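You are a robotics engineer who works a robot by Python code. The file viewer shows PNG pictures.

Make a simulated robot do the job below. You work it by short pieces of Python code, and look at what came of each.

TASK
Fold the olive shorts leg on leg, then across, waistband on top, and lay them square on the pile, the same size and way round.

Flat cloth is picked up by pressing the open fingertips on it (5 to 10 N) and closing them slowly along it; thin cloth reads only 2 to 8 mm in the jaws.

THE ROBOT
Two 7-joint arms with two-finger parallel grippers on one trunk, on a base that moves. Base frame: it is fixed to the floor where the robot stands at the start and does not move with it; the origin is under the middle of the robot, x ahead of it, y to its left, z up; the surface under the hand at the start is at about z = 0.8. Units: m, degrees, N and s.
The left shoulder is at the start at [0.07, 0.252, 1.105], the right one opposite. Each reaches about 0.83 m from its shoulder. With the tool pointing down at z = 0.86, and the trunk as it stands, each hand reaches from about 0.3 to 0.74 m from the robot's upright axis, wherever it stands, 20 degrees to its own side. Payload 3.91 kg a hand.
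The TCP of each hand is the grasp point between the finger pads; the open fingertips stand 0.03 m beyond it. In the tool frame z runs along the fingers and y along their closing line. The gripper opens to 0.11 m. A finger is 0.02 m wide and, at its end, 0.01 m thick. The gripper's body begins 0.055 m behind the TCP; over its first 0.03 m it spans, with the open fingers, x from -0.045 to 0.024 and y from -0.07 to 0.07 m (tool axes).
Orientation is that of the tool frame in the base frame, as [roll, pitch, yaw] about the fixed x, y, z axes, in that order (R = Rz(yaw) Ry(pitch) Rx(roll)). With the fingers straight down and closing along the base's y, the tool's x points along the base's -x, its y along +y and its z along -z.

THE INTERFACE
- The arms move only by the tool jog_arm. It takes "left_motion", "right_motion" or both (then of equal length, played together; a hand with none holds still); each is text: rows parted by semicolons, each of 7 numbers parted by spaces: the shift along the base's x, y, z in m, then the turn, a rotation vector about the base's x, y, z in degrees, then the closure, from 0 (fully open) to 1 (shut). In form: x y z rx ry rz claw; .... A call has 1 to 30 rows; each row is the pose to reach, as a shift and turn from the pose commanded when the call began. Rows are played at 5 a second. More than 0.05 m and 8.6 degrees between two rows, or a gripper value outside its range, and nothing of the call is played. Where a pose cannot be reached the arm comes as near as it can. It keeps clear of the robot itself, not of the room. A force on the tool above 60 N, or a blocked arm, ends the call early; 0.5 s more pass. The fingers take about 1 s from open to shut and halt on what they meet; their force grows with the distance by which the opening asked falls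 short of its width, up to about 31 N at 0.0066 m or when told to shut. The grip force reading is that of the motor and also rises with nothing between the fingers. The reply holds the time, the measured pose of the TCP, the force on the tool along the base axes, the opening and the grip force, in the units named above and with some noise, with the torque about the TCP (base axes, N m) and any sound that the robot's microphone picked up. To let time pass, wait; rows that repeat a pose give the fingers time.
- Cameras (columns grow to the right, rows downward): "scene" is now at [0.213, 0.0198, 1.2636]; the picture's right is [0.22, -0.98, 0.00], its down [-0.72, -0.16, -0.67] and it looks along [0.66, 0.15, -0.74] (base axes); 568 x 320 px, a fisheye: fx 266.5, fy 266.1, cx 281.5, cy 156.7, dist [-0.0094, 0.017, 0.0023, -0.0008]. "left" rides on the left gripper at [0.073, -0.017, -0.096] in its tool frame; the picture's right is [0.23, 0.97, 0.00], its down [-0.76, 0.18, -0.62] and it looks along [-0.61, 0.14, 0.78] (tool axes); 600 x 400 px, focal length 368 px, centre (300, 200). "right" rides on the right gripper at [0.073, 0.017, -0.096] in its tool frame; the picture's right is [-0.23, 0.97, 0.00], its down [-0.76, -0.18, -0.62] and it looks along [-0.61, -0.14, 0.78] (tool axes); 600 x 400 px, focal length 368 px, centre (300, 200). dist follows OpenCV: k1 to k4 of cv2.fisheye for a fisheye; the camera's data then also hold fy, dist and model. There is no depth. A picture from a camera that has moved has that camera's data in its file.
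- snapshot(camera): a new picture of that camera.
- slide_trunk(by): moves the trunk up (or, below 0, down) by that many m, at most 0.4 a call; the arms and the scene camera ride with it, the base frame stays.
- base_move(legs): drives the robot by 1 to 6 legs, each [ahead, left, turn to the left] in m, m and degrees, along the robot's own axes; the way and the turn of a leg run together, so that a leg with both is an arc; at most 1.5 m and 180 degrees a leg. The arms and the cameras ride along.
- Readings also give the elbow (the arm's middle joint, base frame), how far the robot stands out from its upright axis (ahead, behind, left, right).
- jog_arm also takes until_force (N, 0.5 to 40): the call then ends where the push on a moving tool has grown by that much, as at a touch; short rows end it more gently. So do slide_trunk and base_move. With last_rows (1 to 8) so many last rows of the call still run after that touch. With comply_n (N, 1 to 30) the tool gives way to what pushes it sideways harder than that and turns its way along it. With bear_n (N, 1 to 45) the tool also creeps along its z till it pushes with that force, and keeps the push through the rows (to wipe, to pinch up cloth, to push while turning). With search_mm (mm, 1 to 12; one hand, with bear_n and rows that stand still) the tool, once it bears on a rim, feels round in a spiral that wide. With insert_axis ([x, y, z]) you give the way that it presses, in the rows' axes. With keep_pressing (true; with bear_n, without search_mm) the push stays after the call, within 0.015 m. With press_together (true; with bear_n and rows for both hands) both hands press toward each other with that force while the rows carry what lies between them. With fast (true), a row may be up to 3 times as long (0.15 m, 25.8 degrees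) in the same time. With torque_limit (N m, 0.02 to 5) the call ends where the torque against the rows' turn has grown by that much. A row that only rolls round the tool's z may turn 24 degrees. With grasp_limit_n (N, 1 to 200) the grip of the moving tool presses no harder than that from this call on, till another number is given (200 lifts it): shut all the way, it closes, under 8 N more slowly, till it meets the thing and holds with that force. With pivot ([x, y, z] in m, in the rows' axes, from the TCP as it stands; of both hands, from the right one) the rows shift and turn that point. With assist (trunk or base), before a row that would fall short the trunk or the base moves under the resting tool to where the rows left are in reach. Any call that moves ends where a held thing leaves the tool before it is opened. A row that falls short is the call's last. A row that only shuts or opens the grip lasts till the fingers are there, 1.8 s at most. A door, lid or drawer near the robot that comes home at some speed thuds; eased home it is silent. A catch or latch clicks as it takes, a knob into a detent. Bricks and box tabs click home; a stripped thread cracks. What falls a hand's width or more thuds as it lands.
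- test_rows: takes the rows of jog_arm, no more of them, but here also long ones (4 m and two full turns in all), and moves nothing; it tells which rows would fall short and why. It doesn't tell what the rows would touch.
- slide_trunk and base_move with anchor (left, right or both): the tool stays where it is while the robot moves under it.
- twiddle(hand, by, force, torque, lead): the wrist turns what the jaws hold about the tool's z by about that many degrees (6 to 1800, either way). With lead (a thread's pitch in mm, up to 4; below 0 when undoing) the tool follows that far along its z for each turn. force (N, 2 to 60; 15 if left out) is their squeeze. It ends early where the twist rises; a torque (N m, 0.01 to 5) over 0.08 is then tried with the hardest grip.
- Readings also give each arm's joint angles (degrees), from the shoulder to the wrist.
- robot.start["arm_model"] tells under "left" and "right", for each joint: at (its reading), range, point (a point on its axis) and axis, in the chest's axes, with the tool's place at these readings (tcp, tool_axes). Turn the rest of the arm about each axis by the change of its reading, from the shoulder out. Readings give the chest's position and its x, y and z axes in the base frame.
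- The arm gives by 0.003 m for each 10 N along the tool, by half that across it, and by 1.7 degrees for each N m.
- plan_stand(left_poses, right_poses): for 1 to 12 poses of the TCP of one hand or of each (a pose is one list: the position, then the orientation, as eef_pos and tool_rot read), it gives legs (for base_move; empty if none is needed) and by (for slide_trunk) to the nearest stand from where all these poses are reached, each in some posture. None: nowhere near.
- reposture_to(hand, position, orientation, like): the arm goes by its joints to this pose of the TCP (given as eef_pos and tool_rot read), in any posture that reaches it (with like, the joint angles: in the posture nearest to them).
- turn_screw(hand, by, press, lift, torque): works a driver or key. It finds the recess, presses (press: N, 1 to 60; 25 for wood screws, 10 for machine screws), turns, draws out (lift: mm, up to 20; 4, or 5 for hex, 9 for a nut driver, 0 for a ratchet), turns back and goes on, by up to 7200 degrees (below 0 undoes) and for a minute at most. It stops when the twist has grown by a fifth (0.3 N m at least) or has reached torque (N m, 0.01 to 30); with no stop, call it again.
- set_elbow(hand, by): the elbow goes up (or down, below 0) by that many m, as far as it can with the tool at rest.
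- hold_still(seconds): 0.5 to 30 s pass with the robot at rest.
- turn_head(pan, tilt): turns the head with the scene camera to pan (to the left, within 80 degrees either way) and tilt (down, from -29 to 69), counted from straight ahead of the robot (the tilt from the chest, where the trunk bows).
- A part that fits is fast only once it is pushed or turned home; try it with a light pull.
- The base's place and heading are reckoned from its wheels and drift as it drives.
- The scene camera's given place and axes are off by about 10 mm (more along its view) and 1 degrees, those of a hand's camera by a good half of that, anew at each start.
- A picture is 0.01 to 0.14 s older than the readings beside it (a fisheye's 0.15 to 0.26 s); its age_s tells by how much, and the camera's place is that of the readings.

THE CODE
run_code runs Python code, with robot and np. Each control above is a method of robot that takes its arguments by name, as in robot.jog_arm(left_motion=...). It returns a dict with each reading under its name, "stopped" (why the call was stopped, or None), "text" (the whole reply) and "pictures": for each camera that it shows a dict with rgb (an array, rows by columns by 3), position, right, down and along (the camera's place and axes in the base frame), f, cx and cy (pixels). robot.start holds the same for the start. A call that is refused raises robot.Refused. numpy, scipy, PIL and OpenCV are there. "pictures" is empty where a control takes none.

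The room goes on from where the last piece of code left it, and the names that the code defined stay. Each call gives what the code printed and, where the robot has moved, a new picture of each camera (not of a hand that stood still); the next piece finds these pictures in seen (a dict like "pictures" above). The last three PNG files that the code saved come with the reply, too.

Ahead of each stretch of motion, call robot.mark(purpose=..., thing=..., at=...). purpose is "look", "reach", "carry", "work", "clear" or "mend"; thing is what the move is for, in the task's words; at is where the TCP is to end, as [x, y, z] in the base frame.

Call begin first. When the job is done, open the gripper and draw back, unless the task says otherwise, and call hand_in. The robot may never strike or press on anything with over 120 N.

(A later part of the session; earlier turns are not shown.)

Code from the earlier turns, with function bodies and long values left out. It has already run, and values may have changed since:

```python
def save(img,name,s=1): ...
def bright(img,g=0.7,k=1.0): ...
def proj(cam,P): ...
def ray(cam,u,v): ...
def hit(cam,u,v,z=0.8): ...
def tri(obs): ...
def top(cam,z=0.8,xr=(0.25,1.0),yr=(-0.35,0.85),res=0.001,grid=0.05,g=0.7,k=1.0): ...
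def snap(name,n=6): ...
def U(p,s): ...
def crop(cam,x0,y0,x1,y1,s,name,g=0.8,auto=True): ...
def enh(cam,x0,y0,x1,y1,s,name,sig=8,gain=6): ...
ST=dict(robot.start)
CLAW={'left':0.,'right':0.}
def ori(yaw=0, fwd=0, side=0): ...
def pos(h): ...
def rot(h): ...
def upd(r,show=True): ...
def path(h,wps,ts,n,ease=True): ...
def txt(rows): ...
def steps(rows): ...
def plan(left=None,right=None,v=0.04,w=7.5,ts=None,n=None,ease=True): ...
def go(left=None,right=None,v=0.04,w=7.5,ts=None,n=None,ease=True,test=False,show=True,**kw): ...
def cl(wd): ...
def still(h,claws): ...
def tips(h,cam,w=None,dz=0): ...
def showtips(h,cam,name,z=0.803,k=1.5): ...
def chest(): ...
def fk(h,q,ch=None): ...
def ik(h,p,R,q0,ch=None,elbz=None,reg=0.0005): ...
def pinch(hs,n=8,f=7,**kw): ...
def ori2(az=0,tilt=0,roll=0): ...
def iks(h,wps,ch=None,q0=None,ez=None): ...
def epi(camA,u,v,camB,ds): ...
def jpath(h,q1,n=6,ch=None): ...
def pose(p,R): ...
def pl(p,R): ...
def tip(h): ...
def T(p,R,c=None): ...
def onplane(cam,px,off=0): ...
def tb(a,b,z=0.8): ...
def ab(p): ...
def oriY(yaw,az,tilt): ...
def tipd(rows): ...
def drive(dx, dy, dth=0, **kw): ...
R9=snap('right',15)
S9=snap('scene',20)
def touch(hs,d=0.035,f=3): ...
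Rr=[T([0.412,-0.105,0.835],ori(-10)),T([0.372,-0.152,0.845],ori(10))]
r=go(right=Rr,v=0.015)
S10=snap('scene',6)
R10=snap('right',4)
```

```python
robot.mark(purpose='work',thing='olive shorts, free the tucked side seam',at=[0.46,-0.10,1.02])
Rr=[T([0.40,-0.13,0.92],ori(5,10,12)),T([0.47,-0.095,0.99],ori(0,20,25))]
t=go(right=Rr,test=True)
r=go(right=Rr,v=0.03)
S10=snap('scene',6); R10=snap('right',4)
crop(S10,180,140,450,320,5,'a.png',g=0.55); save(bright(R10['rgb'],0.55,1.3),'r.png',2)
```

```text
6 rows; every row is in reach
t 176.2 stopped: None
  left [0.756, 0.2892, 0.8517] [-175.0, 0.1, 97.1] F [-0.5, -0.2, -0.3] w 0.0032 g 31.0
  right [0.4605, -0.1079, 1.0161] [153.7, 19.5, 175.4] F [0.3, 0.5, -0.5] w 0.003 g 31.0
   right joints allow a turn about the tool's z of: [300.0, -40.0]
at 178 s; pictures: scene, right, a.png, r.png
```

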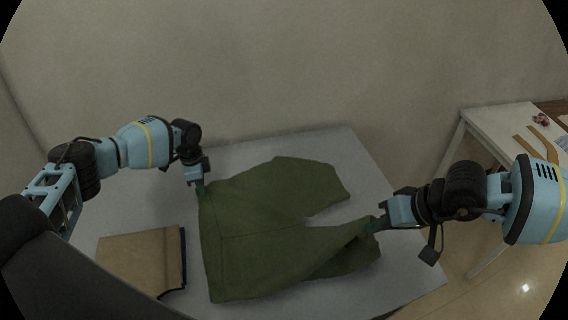

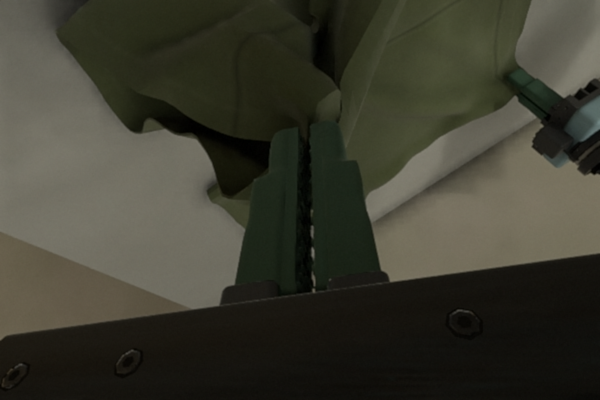

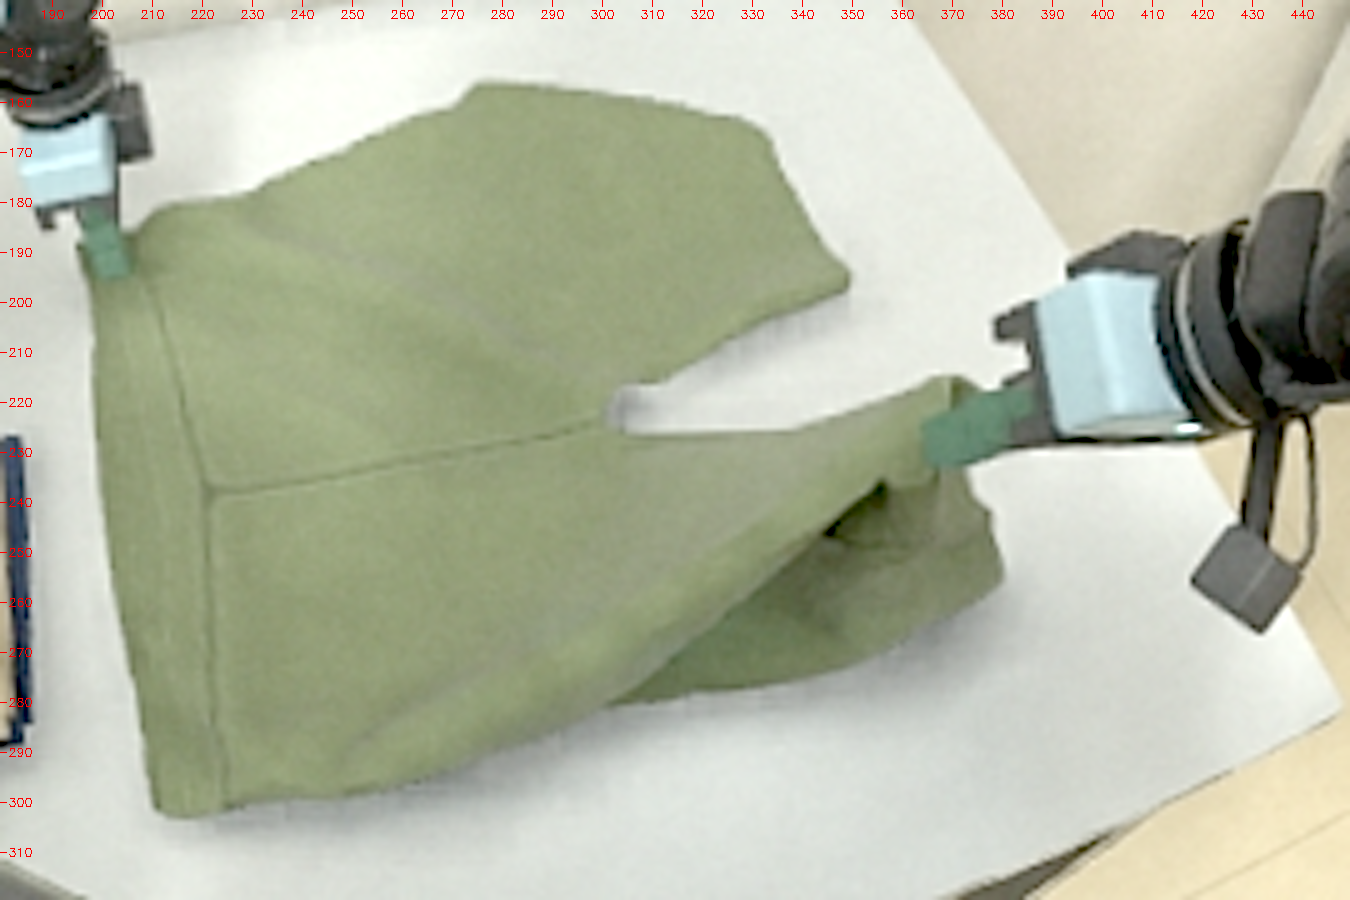

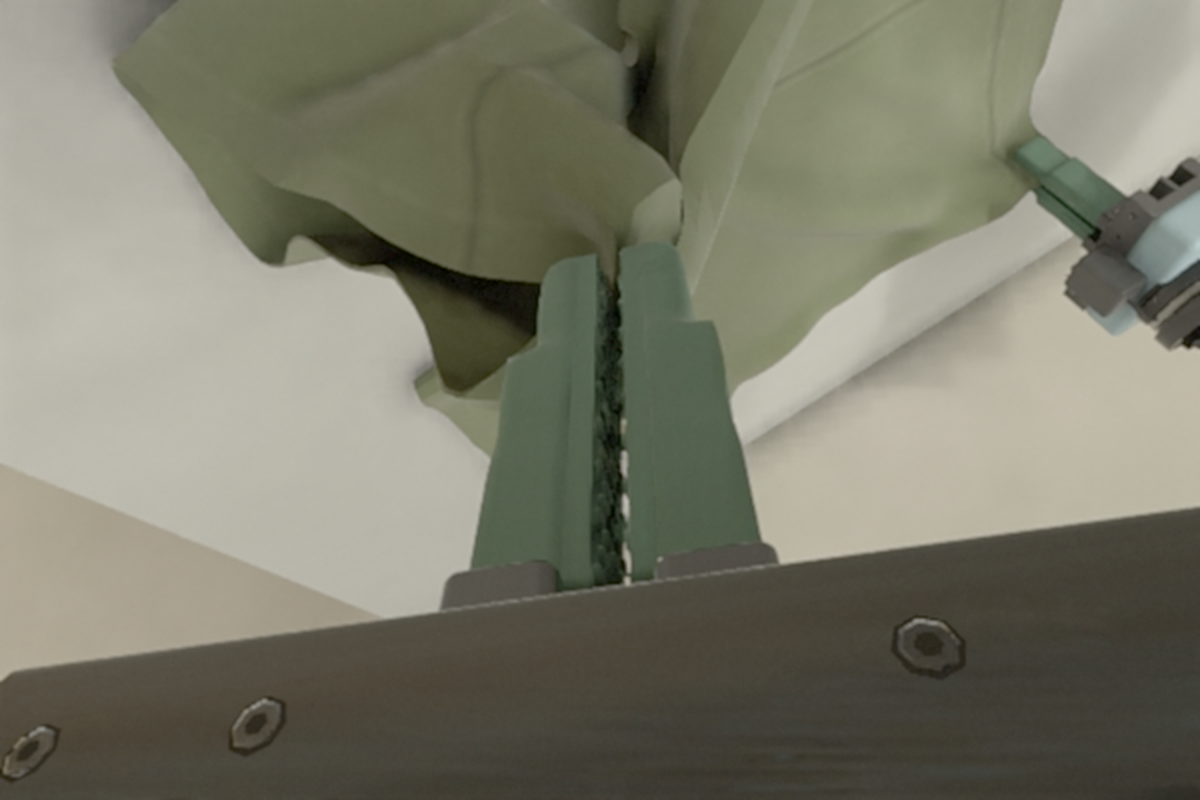

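```python
R10=snap('right',12); S10=snap('scene',12)
crop(R10,30,0,380,240,4,'a.png',g=0.5); crop(S10,290,200,400,300,10,'b.png',g=0.45)
print(tri([(R10,57,33),(S10,380,255)]))
for z in(0.8,0.85,0.9): print(z,hit(R10,57,33,z).round(3),hit(R10,135,56,z).round(3),hit(R10,135,132,z).round(3),hit(R10,228,195,z).round(3))
print(tip('right'),R10['position'])
```

```text
(array([ 0.46820199, -0.16862659,  0.84787159]), [array([ 7.5, 12.1]), array([0.3, 2.5])])
0.8 [ 0.482 -0.176  0.8  ] [ 0.517 -0.141  0.8  ] [ 0.579 -0.175  0.8  ] [ 0.721 -0.132  0.8  ]
0.85 [ 0.46  -0.167  0.85 ] [ 0.489 -0.138  0.85 ] [ 0.54  -0.166  0.85 ] [ 0.656 -0.131  0.85 ]
0.9 [ 0.438 -0.159  0.9  ] [ 0.46  -0.136  0.9  ] [ 0.5   -0.158  0.9  ] [ 0.591 -0.13   0.9  ]
[ 0.4705147  -0.09537067  0.99074804] [ 0.3584 -0.1274  1.0793]
at 178 s; pictures: a.png, b.png
```

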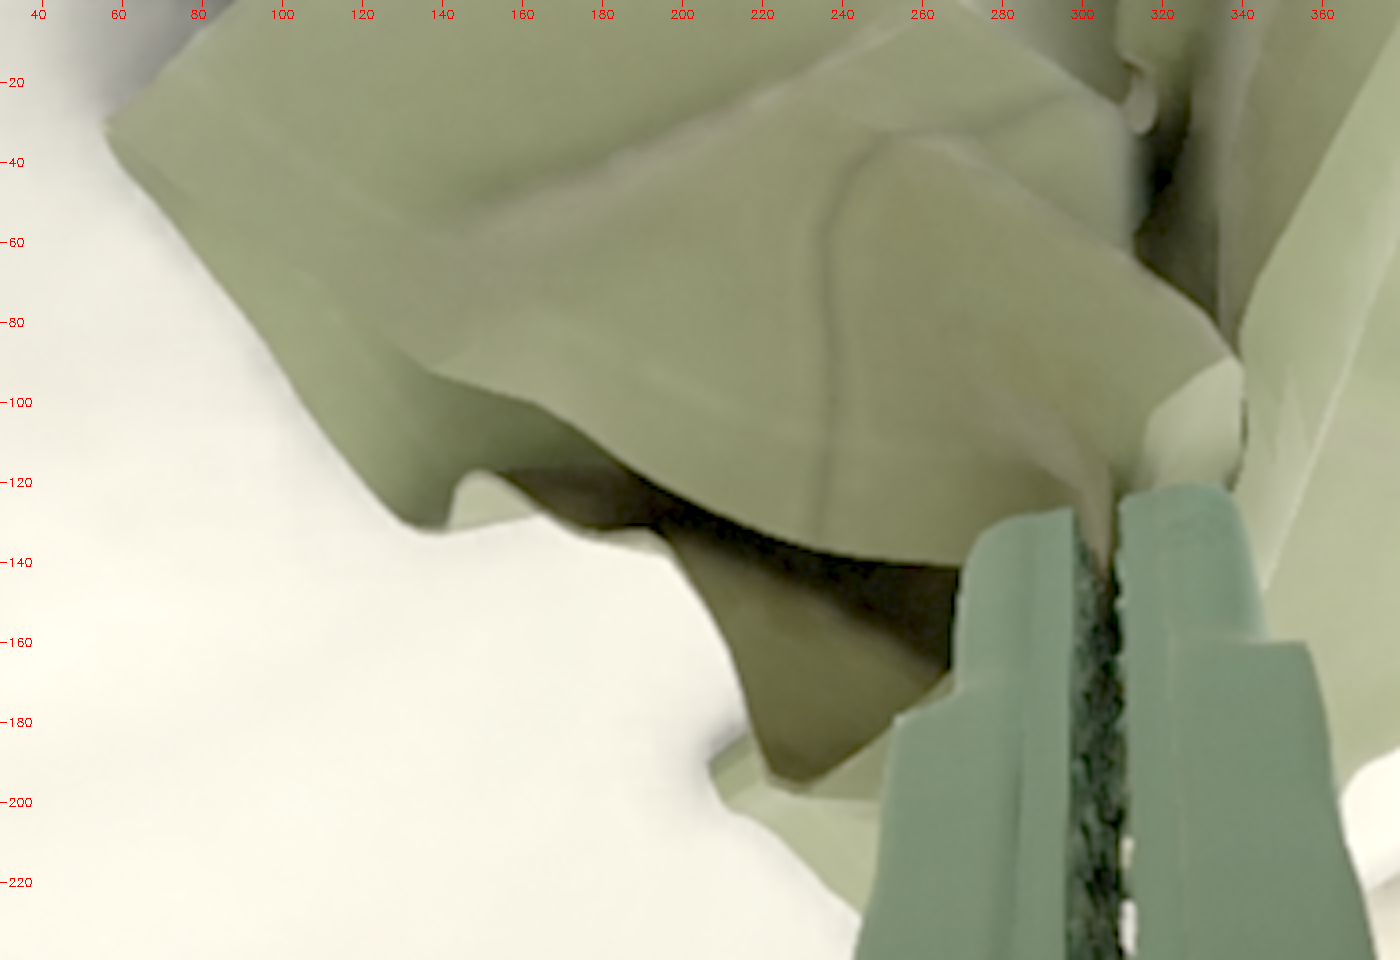

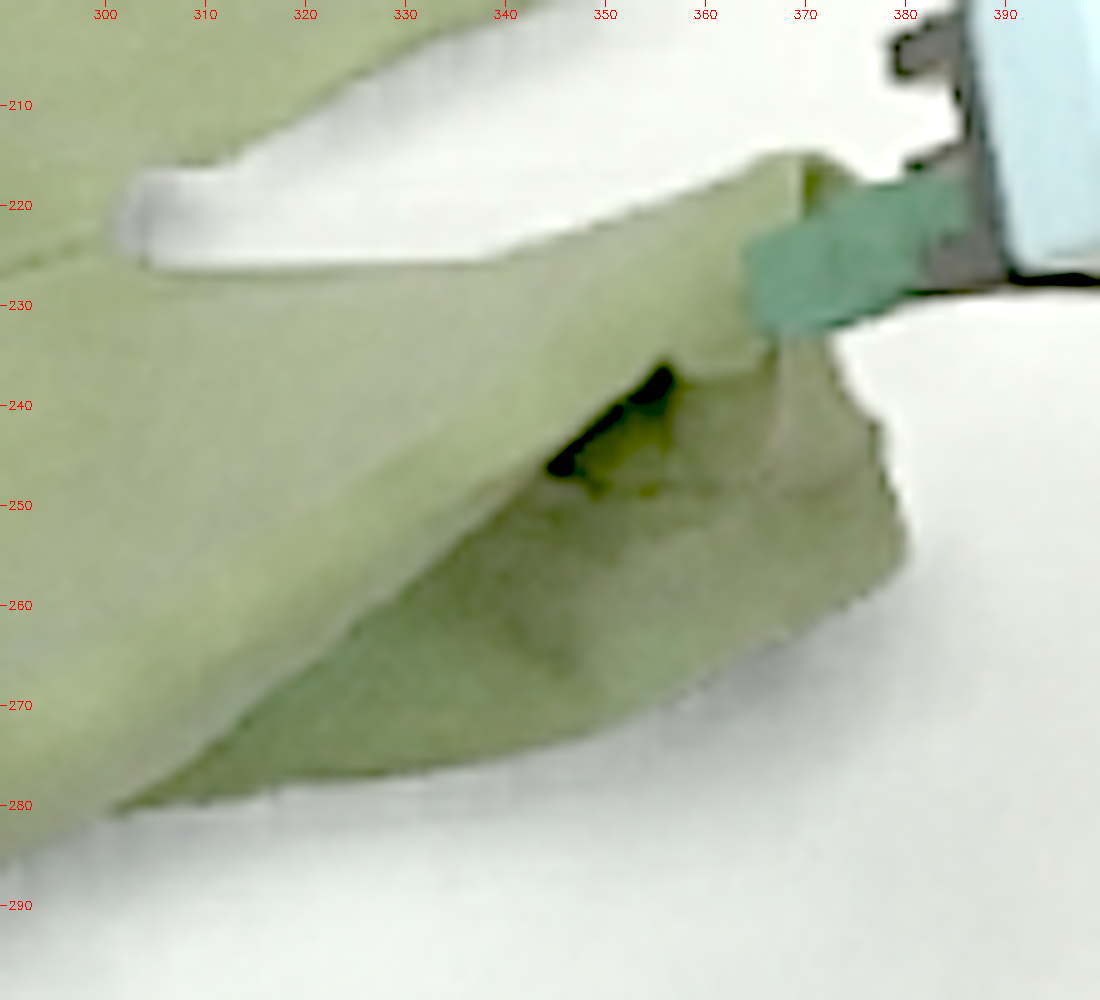

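```python
robot.mark(purpose='work',thing='olive shorts, free the tucked side seam',at=[0.59,-0.09,0.96])
Rr=[T([0.54,-0.085,0.985],ori(0,20,25)),T([0.62,-0.075,0.94],ori(0,15,25))]
t=go(right=Rr,test=True)
r=go(right=Rr,v=0.035)
S10=snap('scene',8); R10=snap('right',4)
crop(S10,180,140,420,320,5.5,'a.png',g=0.5); save(bright(R10['rgb'],0.55,1.3),'r.png',2)
```

```text
6 rows; every row is in reach
t 179.4 stopped: None
  left [0.7561, 0.2892, 0.8518] [-175.0, 0.1, 97.1] F [-0.3, -0.1, -0.3] w 0.0032 g 30.7
  right [0.6123, -0.0872, 0.9658] [154.4, 14.7, 176.8] F [0.4, 0.3, -0.2] w 0.003 g 30.8
   right joints allow a turn about the tool's z of: [360.0, -10.0]
at 180 s; pictures: scene, right, a.png, r.png
```

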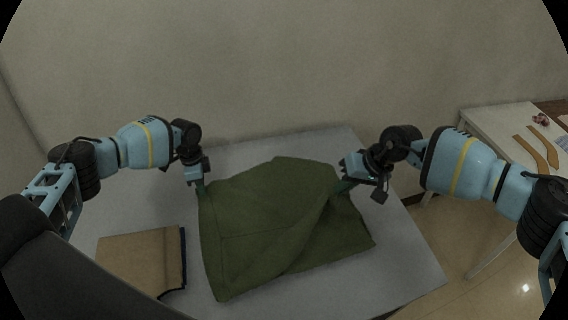

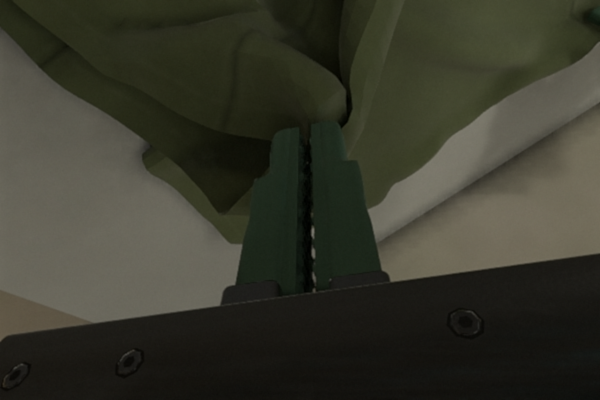

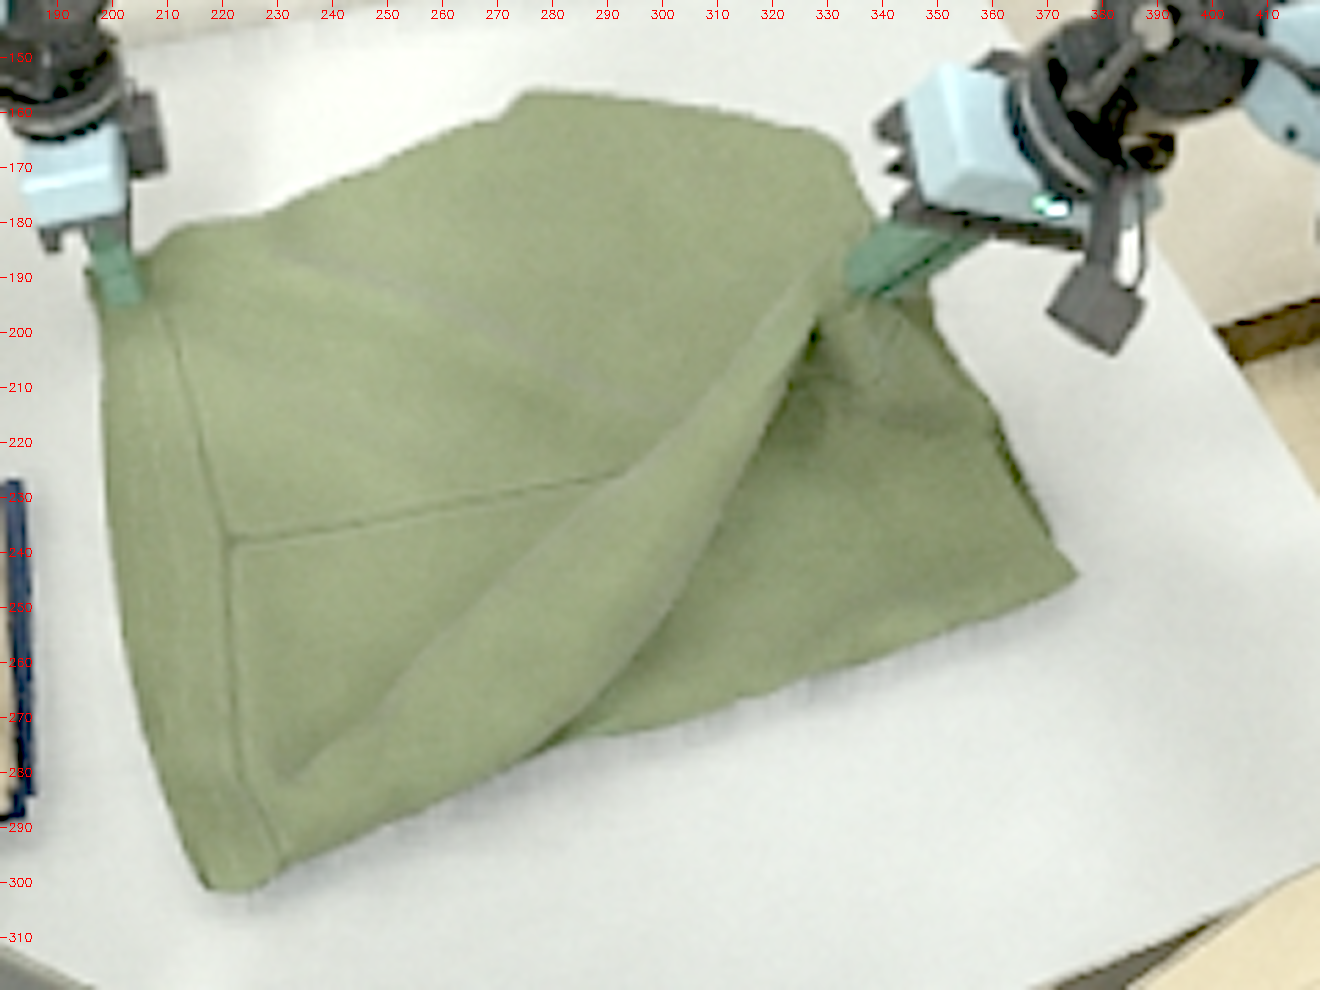

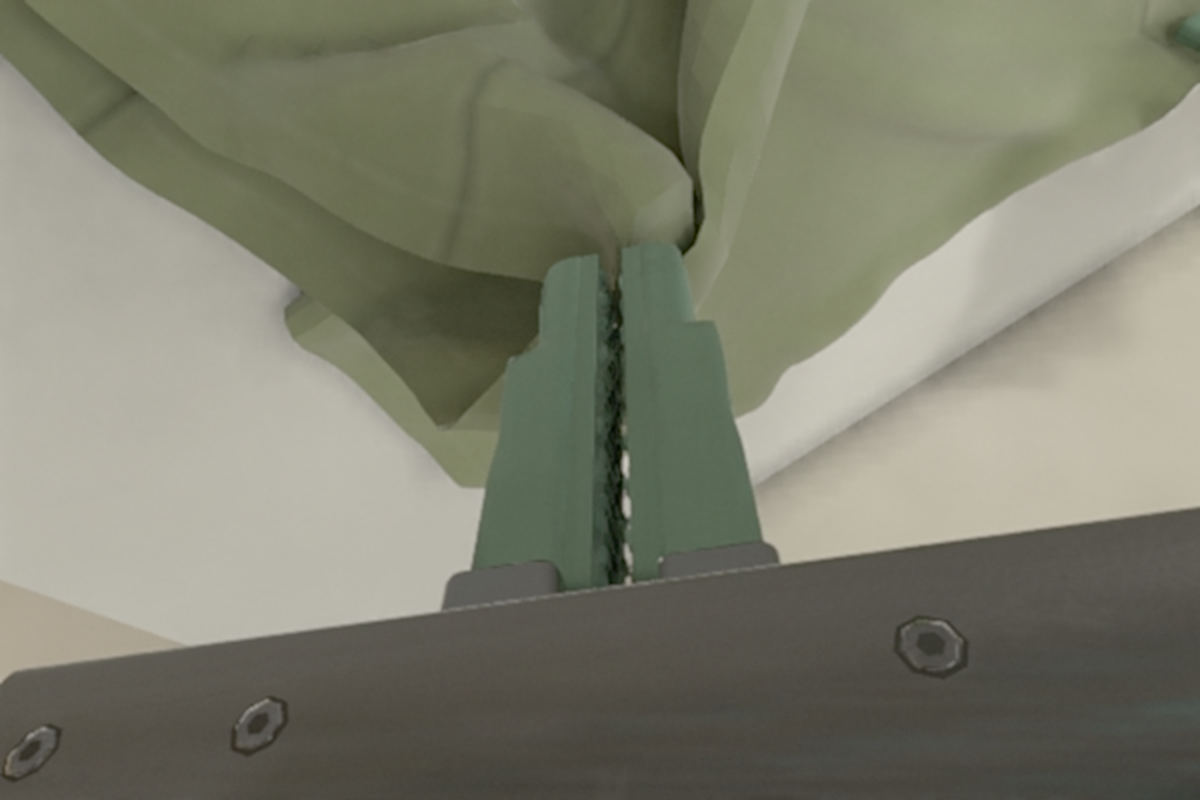

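```python
robot.mark(purpose='work',thing='olive shorts, let the near side hang over the edge',at=[0.25,-0.14,0.86])
lt=tip('left'); RL=rot('left')
L=[T(lt+[-0.005,0,0.0],RL),T(lt+[-0.03,-0.005,0.004],RL),T([0.655,0.275,0.826],RL)]
Rr=[T([0.48,-0.11,0.875],ori(3,12,15)),T([0.36,-0.135,0.845],ori(5,8,8)),T([0.255,-0.135,0.83],ori(5,5,5))]
iks('right',Rr); t=go(left=L,right=Rr,test=True)
if 'every row' in t['text']:
    r=go(left=L,right=Rr,v=0.03)
    S10=snap('scene',8); R10=snap('right',4)
    crop(S10,180,140,420,320,5.5,'a.png',g=0.5); save(bright(R10['rgb'],0.55,1.3),'r.png',2)
```

```text
right [ 0.474 -0.118  0.903] [  91.   30. -112.  100. -100.   48. -135.] err 0.0 elb [ 0.23 -0.36  1.21]
right [ 0.356 -0.139  0.874] [  89.   40. -118.  120. -118.   54. -122.] err 0.0 elb [ 0.17 -0.39  1.2 ]
right [ 0.252 -0.138  0.86 ] [  84.   48. -123.  134. -133.   62. -112.] err 0.0 elb [ 0.13 -0.41  1.18]
13 rows; every row is in reach
t 183.4 stopped: None
  left [0.6575, 0.2757, 0.8563] [-175.0, 0.0, 97.2] F [-0.4, -0.6, -0.5] w 0.0032 g 30.9
  right [0.2524, -0.137, 0.8596] [175.5, 5.3, -175.4] F [1.3, 1.0, 0.2] w 0.003 g 31.2
   left joints allow a turn about the tool's z of: [150.0, -190.0] | right joints allow a turn about the tool's z of: [350.0, -80.0]
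at 183 s; pictures: scene, right, left, a.png, r.png
```

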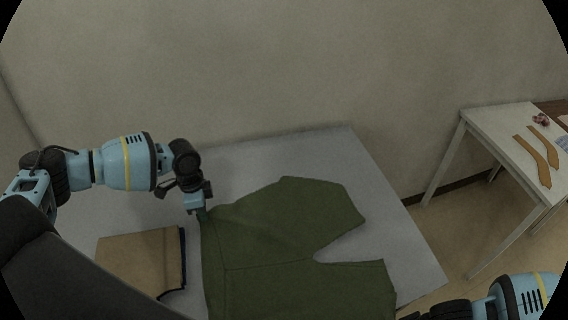

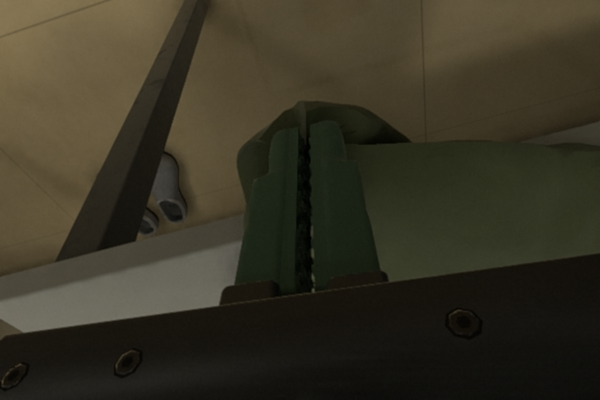

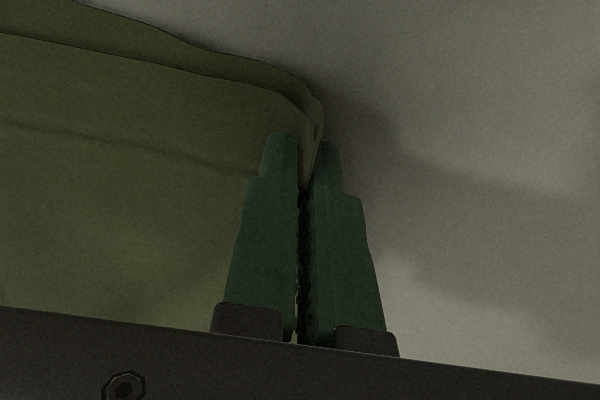

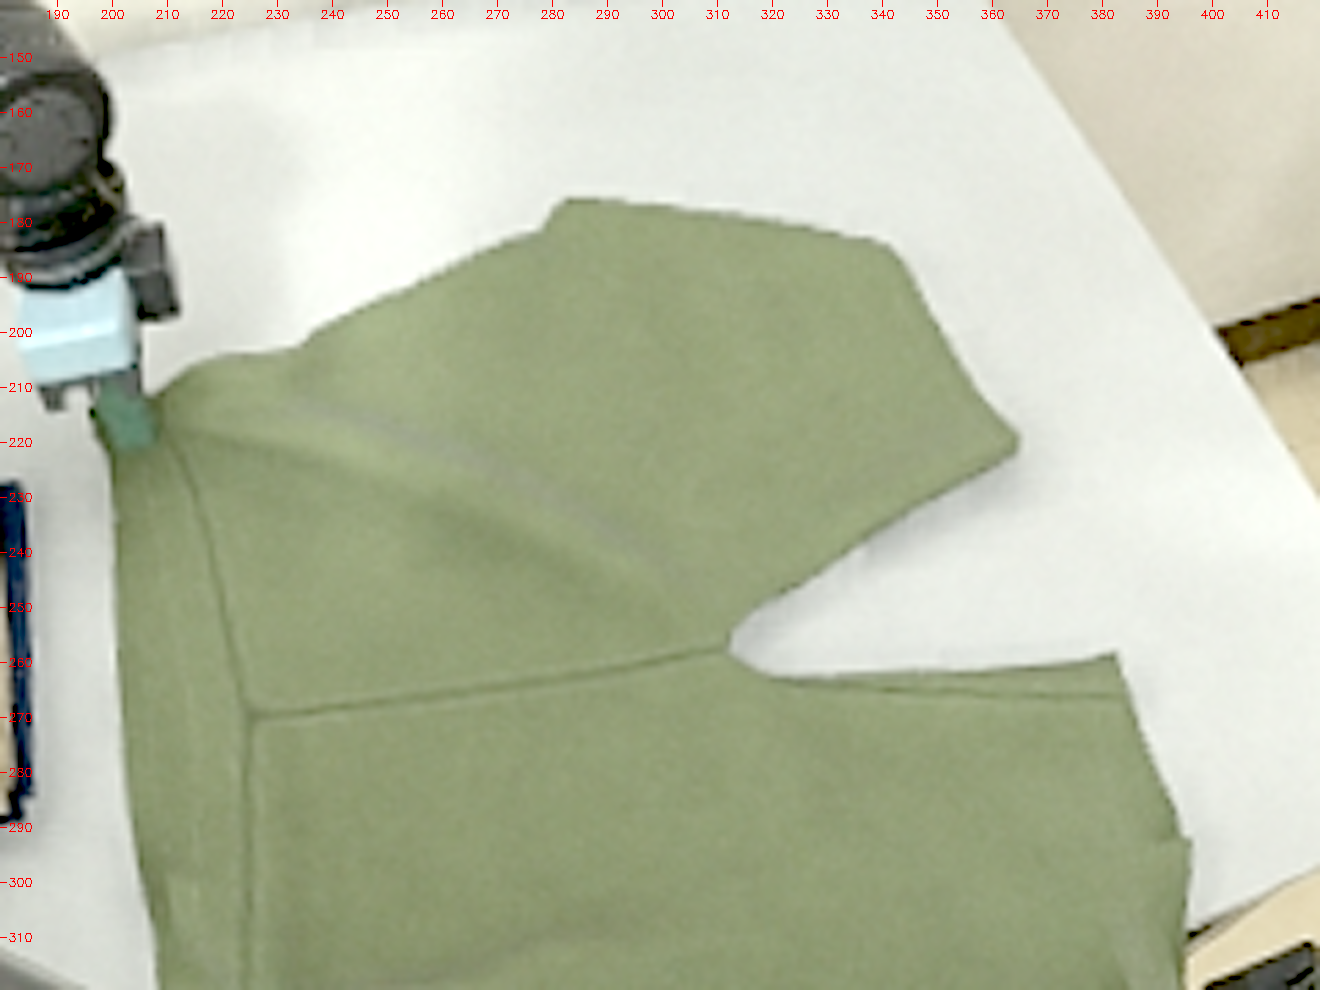

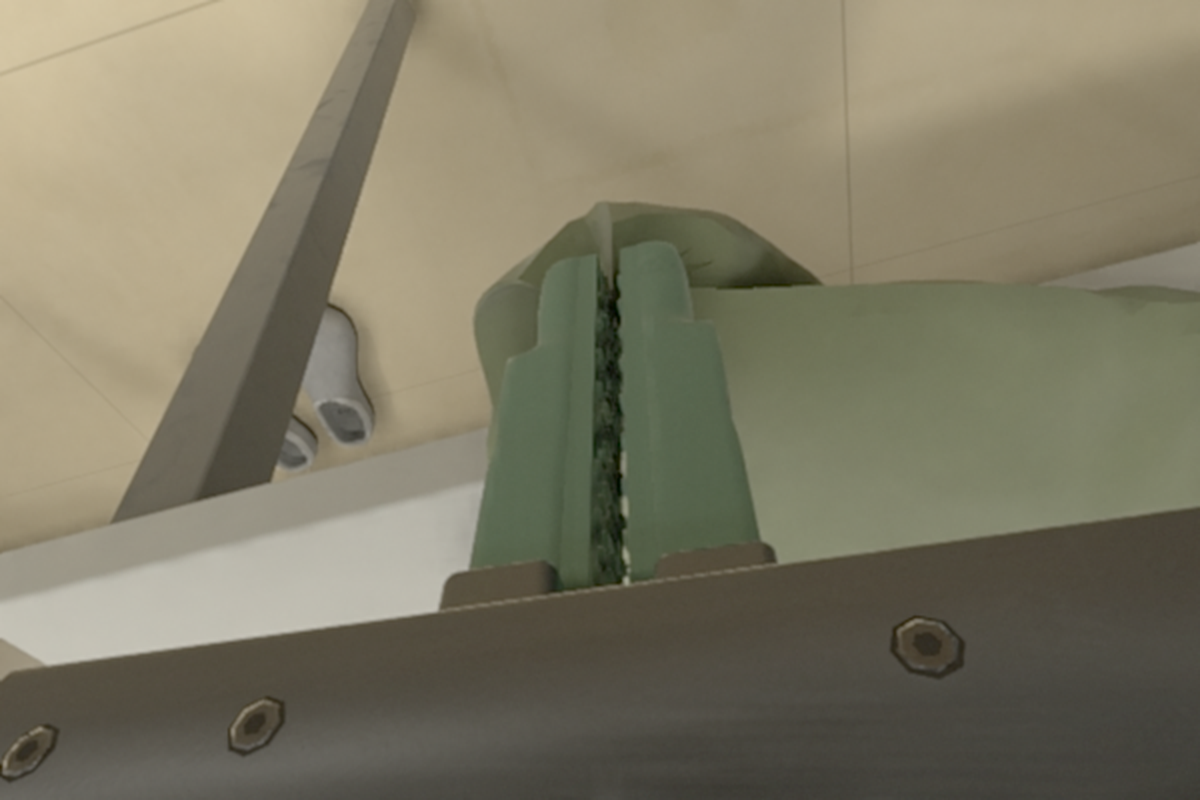

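```python
L=[T([0.595,0.268,0.826],RL)]
Rr=[T([0.195,-0.14,0.815],ori(5,0,5))]
t=go(left=L,right=Rr,test=True)
if 'every row' in t['text']:
    r=go(left=L,right=Rr,v=0.025)
    R10=snap('right',2); save(bright(R10['rgb'],0.55,1.3),'a.png',1.5)
    robot.mark(purpose='clear',thing='olive shorts, near hem corner',at=[0.21,-0.12,0.95])
    r=upd(robot.jog_arm(right_motion=still('right',[cl(0.03),cl(0.045)])))
    r=go(right=[T([0.20,-0.135,0.87],ori(5,0,5),cl(0.07)),T([0.23,-0.13,0.93],ori(15,-5,0),cl(0.09))],v=0.035)
    R10=snap('right',4); save(bright(R10['rgb'],0.55,1.3),'r.png',2)
```

```text
2 rows; every row is in reach
t 184.7 stopped: None
  left [0.5977, 0.2684, 0.8554] [-175.0, 0.0, 97.1] F [-0.3, -0.4, -0.5] w 0.0032 g 30.4
  right [0.1952, -0.143, 0.8448] [174.9, 0.2, -175.0] F [0.9, 0.8, -0.4] w 0.003 g 31.0
   left joints allow a turn about the tool's z of: [160.0, -180.0] | right joints allow a turn about the tool's z of: [350.0, -70.0]
t 186.4 stopped: None
  left [0.5978, 0.2683, 0.8555] [-175.0, 0.0, 97.1] F [-0.2, -0.3, -0.5] w 0.0032 g 30.8
  right [0.1953, -0.1433, 0.845] [174.9, 0.2, -174.9] F [0.0, 0.0, 0.1] w 0.045 g 0.0
   right joints allow a turn about the tool's z of: [350.0, -70.0]
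t 187.7 stopped: None
  left [0.5977, 0.2682, 0.8554] [-175.0, 0.0, 97.1] F [-0.4, -0.4, -0.4] w 0.0032 g 30.9
  right [0.2002, -0.1388, 0.8947] [175.4, 0.2, -174.9] F [0.1, 0.4, 0.3] w 0.0767 g 0.1
   right hand out of reach, approached as far as the arm can: row 3 (row 3: joint 4 at its end (1 is at the shoulder); short by 0.027 m and 3.0 degrees) | right joints allow a turn about the tool's z of: [330.0, -70.0]
at 189 s; pictures: scene, right, left, a.png, r.png
```

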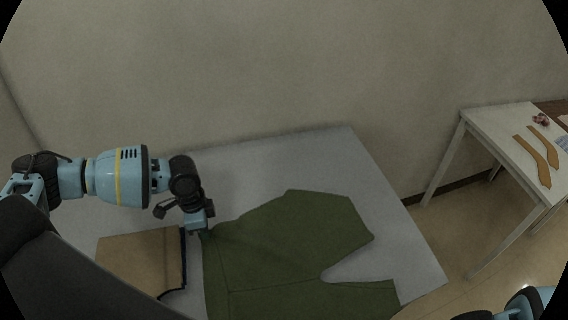

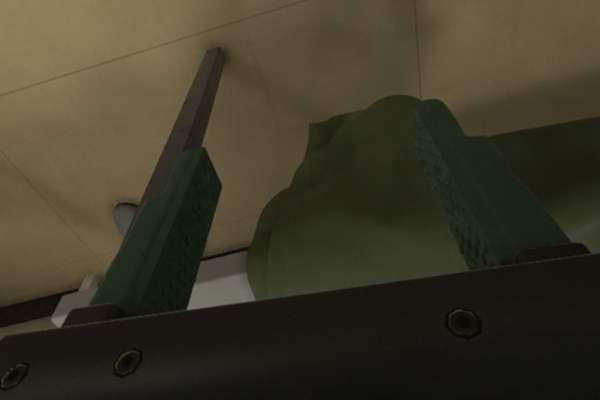

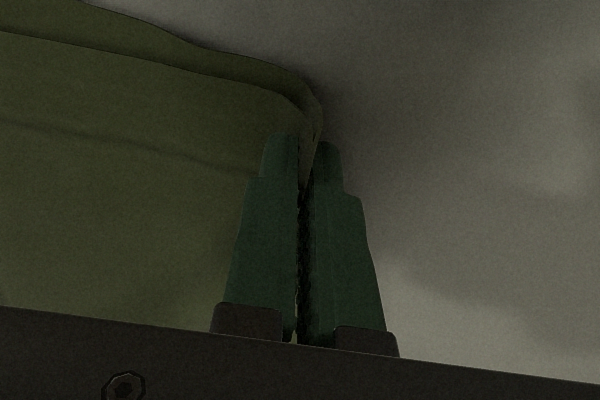

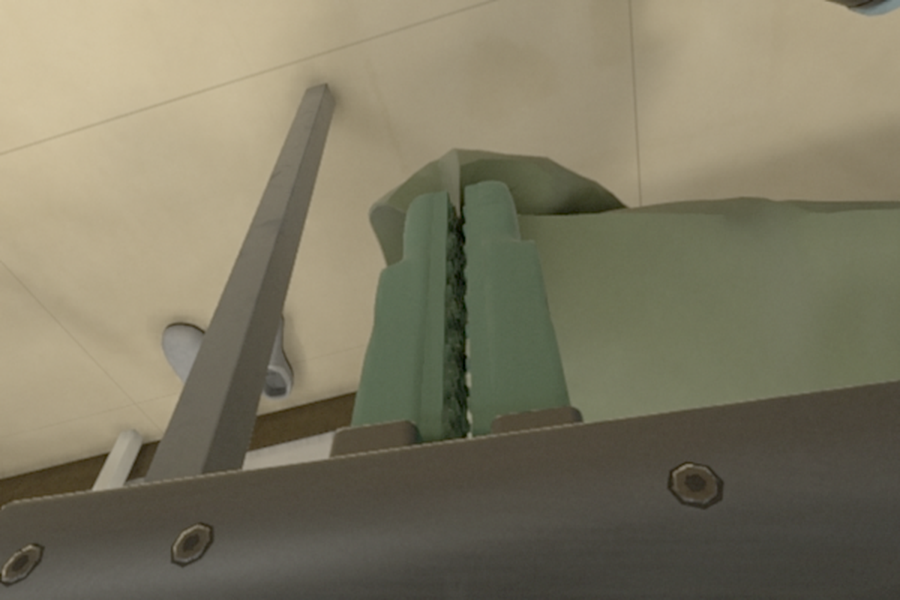

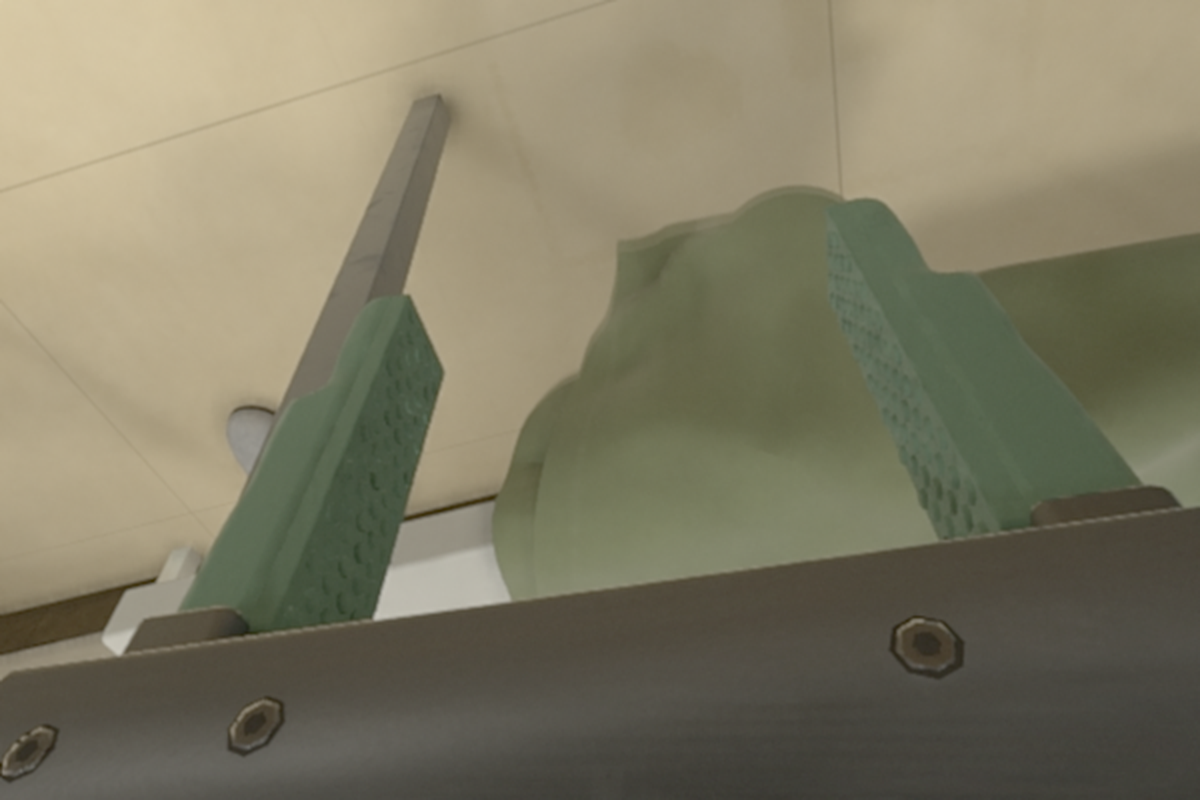

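```python
robot.mark(purpose='reach',thing='olive shorts, far leg',at=[0.74,-0.05,0.9])
r=go(right=[T([0.42,-0.28,0.95],ori(-25,0,0),cl(0.06))],w=8)
r=drive(0.0,-0.04,33,anchor='left')
r=upd(robot.turn_head(pan=-8,tilt=45),show=False)
S11=snap('scene',10); R11=snap('right',6)
print(ST['left_joint angles'],ST['right_joint angles'])
save(np.hstack([top(S11,0.805,(0.28,1.0),(-0.37,0.42),0.001,g=0.55),top(R11,0.805,(0.28,1.0),(-0.37,0.42),0.001,g=0.55)]),'t.png')
```

```text
t 191.8 stopped: None
  left [0.5979, 0.2682, 0.8554] [-175.0, 0.0, 97.1] F [-0.3, -0.1, -0.4] w 0.0032 g 31.2
  right [0.4208, -0.2792, 0.9802] [179.8, -0.4, 155.4] F [0.2, 0.2, 0.0] w 0.0597 g 0.0
   right joints allow a turn about the tool's z of: [290.0, -40.0]
t 197.2 stopped: None
  left [0.5954, 0.2733, 0.8552] [-175.0, 0.0, 97.6] F [-0.2, -0.2, -0.2] w 0.0032 g 31.3
  right [0.5954, -0.0836, 0.9798] [179.8, -0.3, -171.0] F [0.0, 0.2, 0.5] w 0.0597 g 0.1
base [0.1154, 0.0887, 8.5]
[78.4, 17.6, -94.7, 66.7, 80.2, -76.1, -39.9] [99.4, 46.1, -106.1, 102.2, -92.3, 74.8, -124.3]
at 199 s; pictures: scene, right, left, t.png
```

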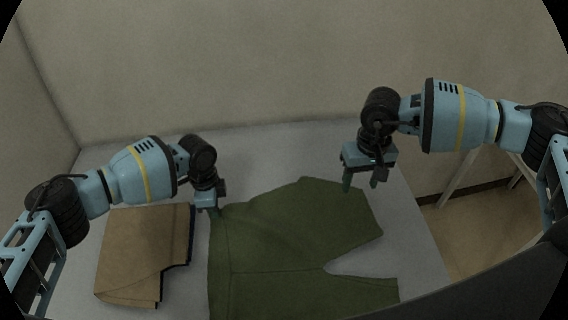

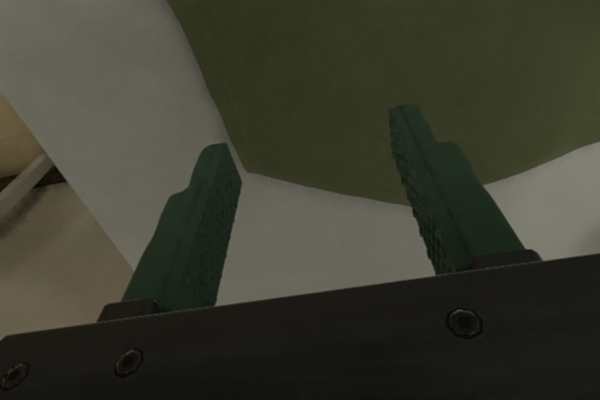

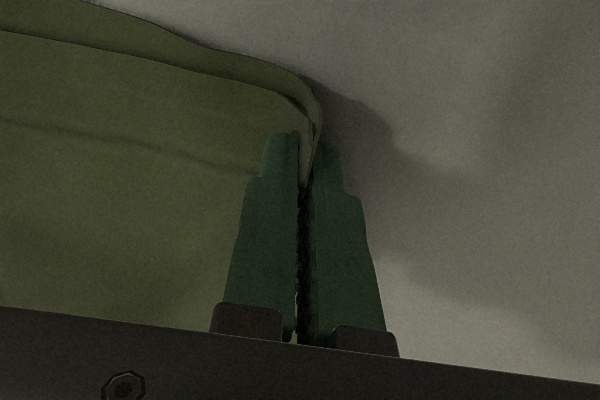

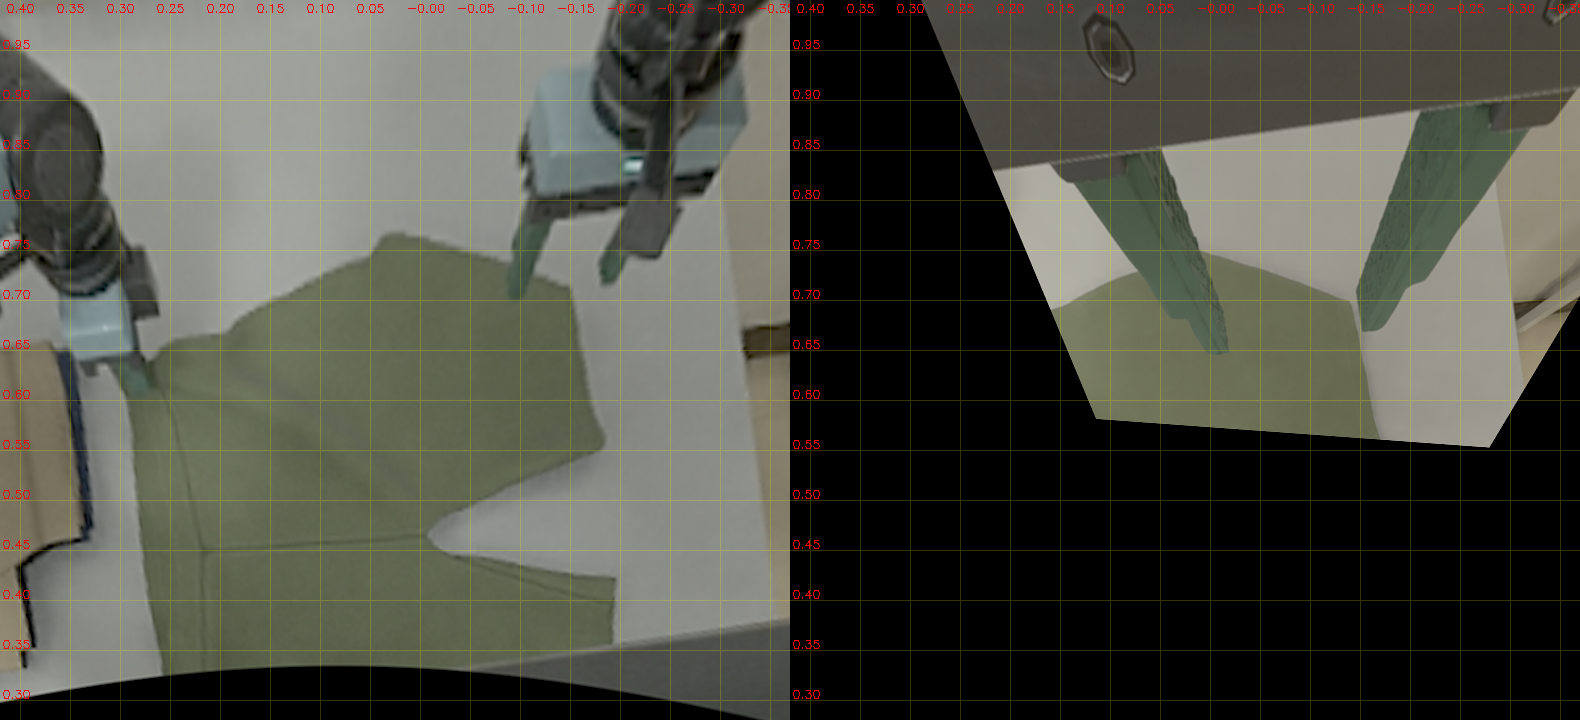

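```python
print(hit(R11,245,171,0.808),hit(R11,200,70,0.808),hit(R11,167,0,0.808))
robot.mark(purpose='reach',thing='olive shorts, far hem',at=[0.653,-0.137,0.83])
Rr=[T([0.64,-0.125,0.87],ori(13),cl(0.045)),T([0.653,-0.137,0.82],ori(15),cl(0.04))]
t=go(right=Rr,test=True)
r=go(right=Rr,v=0.035)
R10=snap('right',4); showtips('right',R10,'r.png',k=1.3)
```

```text
[ 0.69640554 -0.13978945  0.808     ] [ 0.606954   -0.15790635  0.808     ] [ 0.56078763 -0.16841238  0.808     ]
5 rows; every row is in reach
t 200.2 stopped: None
  left [0.5955, 0.273, 0.8556] [-175.1, 0.0, 97.6] F [-0.2, -0.2, -0.3] w 0.0032 g 30.7
  right [0.6528, -0.1369, 0.8501] [180.0, 0.2, -165.0] F [-0.3, 0.2, 0.4] w 0.0418 g 0.1
   right joints allow a turn about the tool's z of: [320.0, -20.0]
at 200 s; pictures: scene, right, r.png
```

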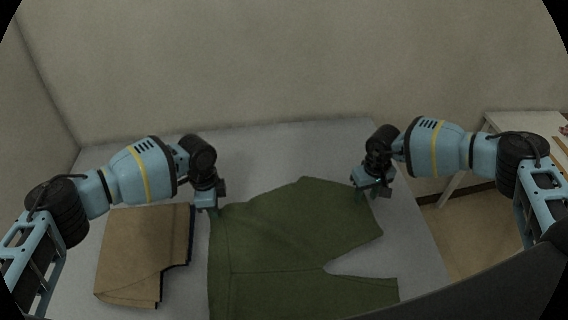

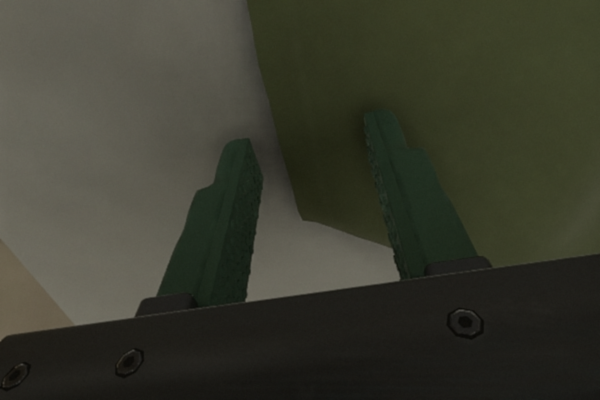

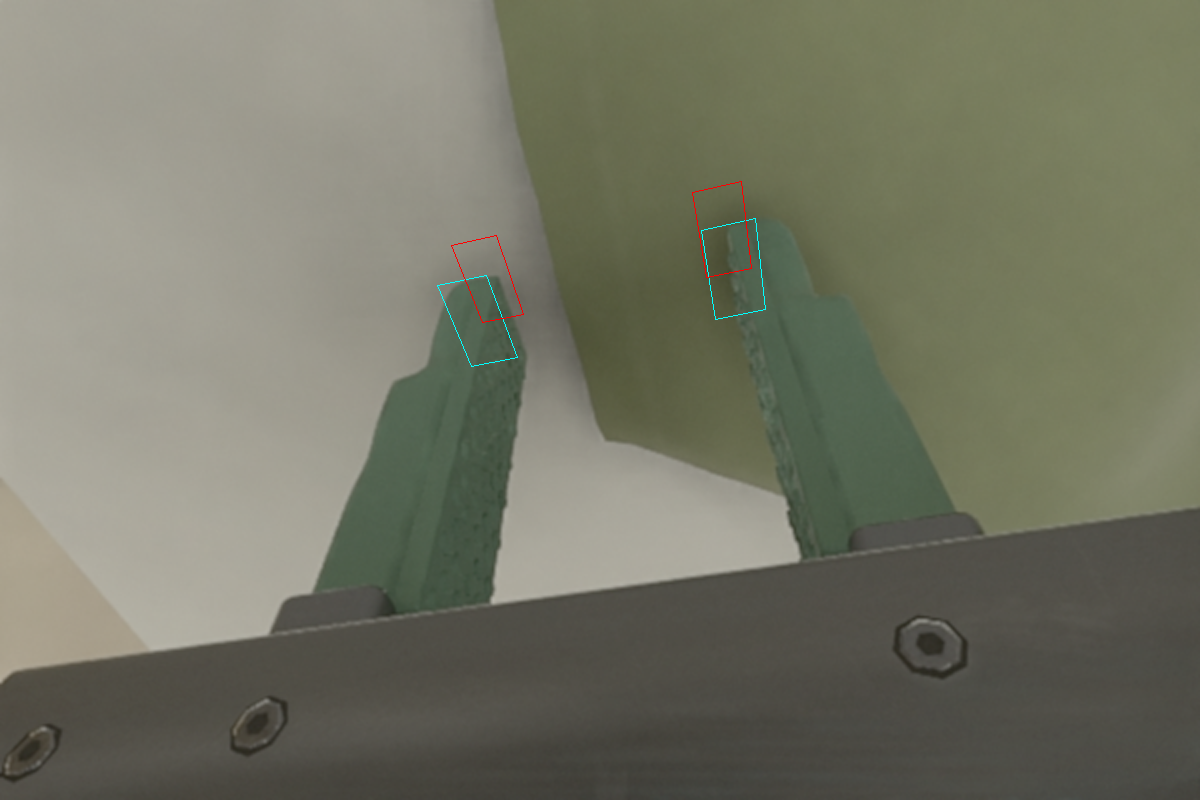

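```python
r=go(right=[(pos('right')+[-0.008,0.003,-0.03],)],v=0.006,ease=False,until_force=3,show=False); print(pos('right'))
def pinch(hs,n=8,f=7,**kw):
    a={}
    for h in hs:
        c0=CLAW[h]; a[h+'_motion']=still(h,[c0]+list(np.linspace(c0,1,n+1)[1:])+[1,1])
    return upd(robot.jog_arm(**a,bear_n=f,**kw))
r=pinch(['right'])
robot.mark(purpose='work',thing='olive shorts, free the far hem corner',at=[0.66,-0.12,1.0])
Rr=[T([0.655,-0.13,0.87],ori(12,0,5)),T([0.665,-0.11,0.975],ori(8,5,20))]
r=go(right=Rr,v=0.03)
S10=snap('scene',6); R10=snap('right',4)
crop(S10,200,120,440,320,5,'a.png',g=0.55); save(bright(R10['rgb'],0.55,1.3),'r.png',2)
```

```text
[ 0.6491 -0.1349  0.8346]
t 209.3 stopped: None
  left [0.595, 0.2732, 0.8555] [-175.1, 0.0, 97.6] F [-0.3, -0.8, -0.5] w 0.0032 g 31.4
  right [0.6493, -0.134, 0.8339] [179.7, 0.1, -164.8] F [-1.6, 2.0, 7.0] w 0.0043 g 8.2
   right joints allow a turn about the tool's z of: [320.0, -20.0]
t 211.4 stopped: None
  left [0.5953, 0.2728, 0.8551] [-175.0, 0.1, 97.6] F [0.4, -1.6, -0.2] w 0.0032 g 30.6
  right [0.6614, -0.1204, 0.9998] [161.1, 7.4, -173.4] F [-0.7, 1.9, -1.0] w 0.0032 g 5.8
   right joints allow a turn about the tool's z of: [320.0, -20.0]
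at 213 s; pictures: scene, right, a.png, r.png
```

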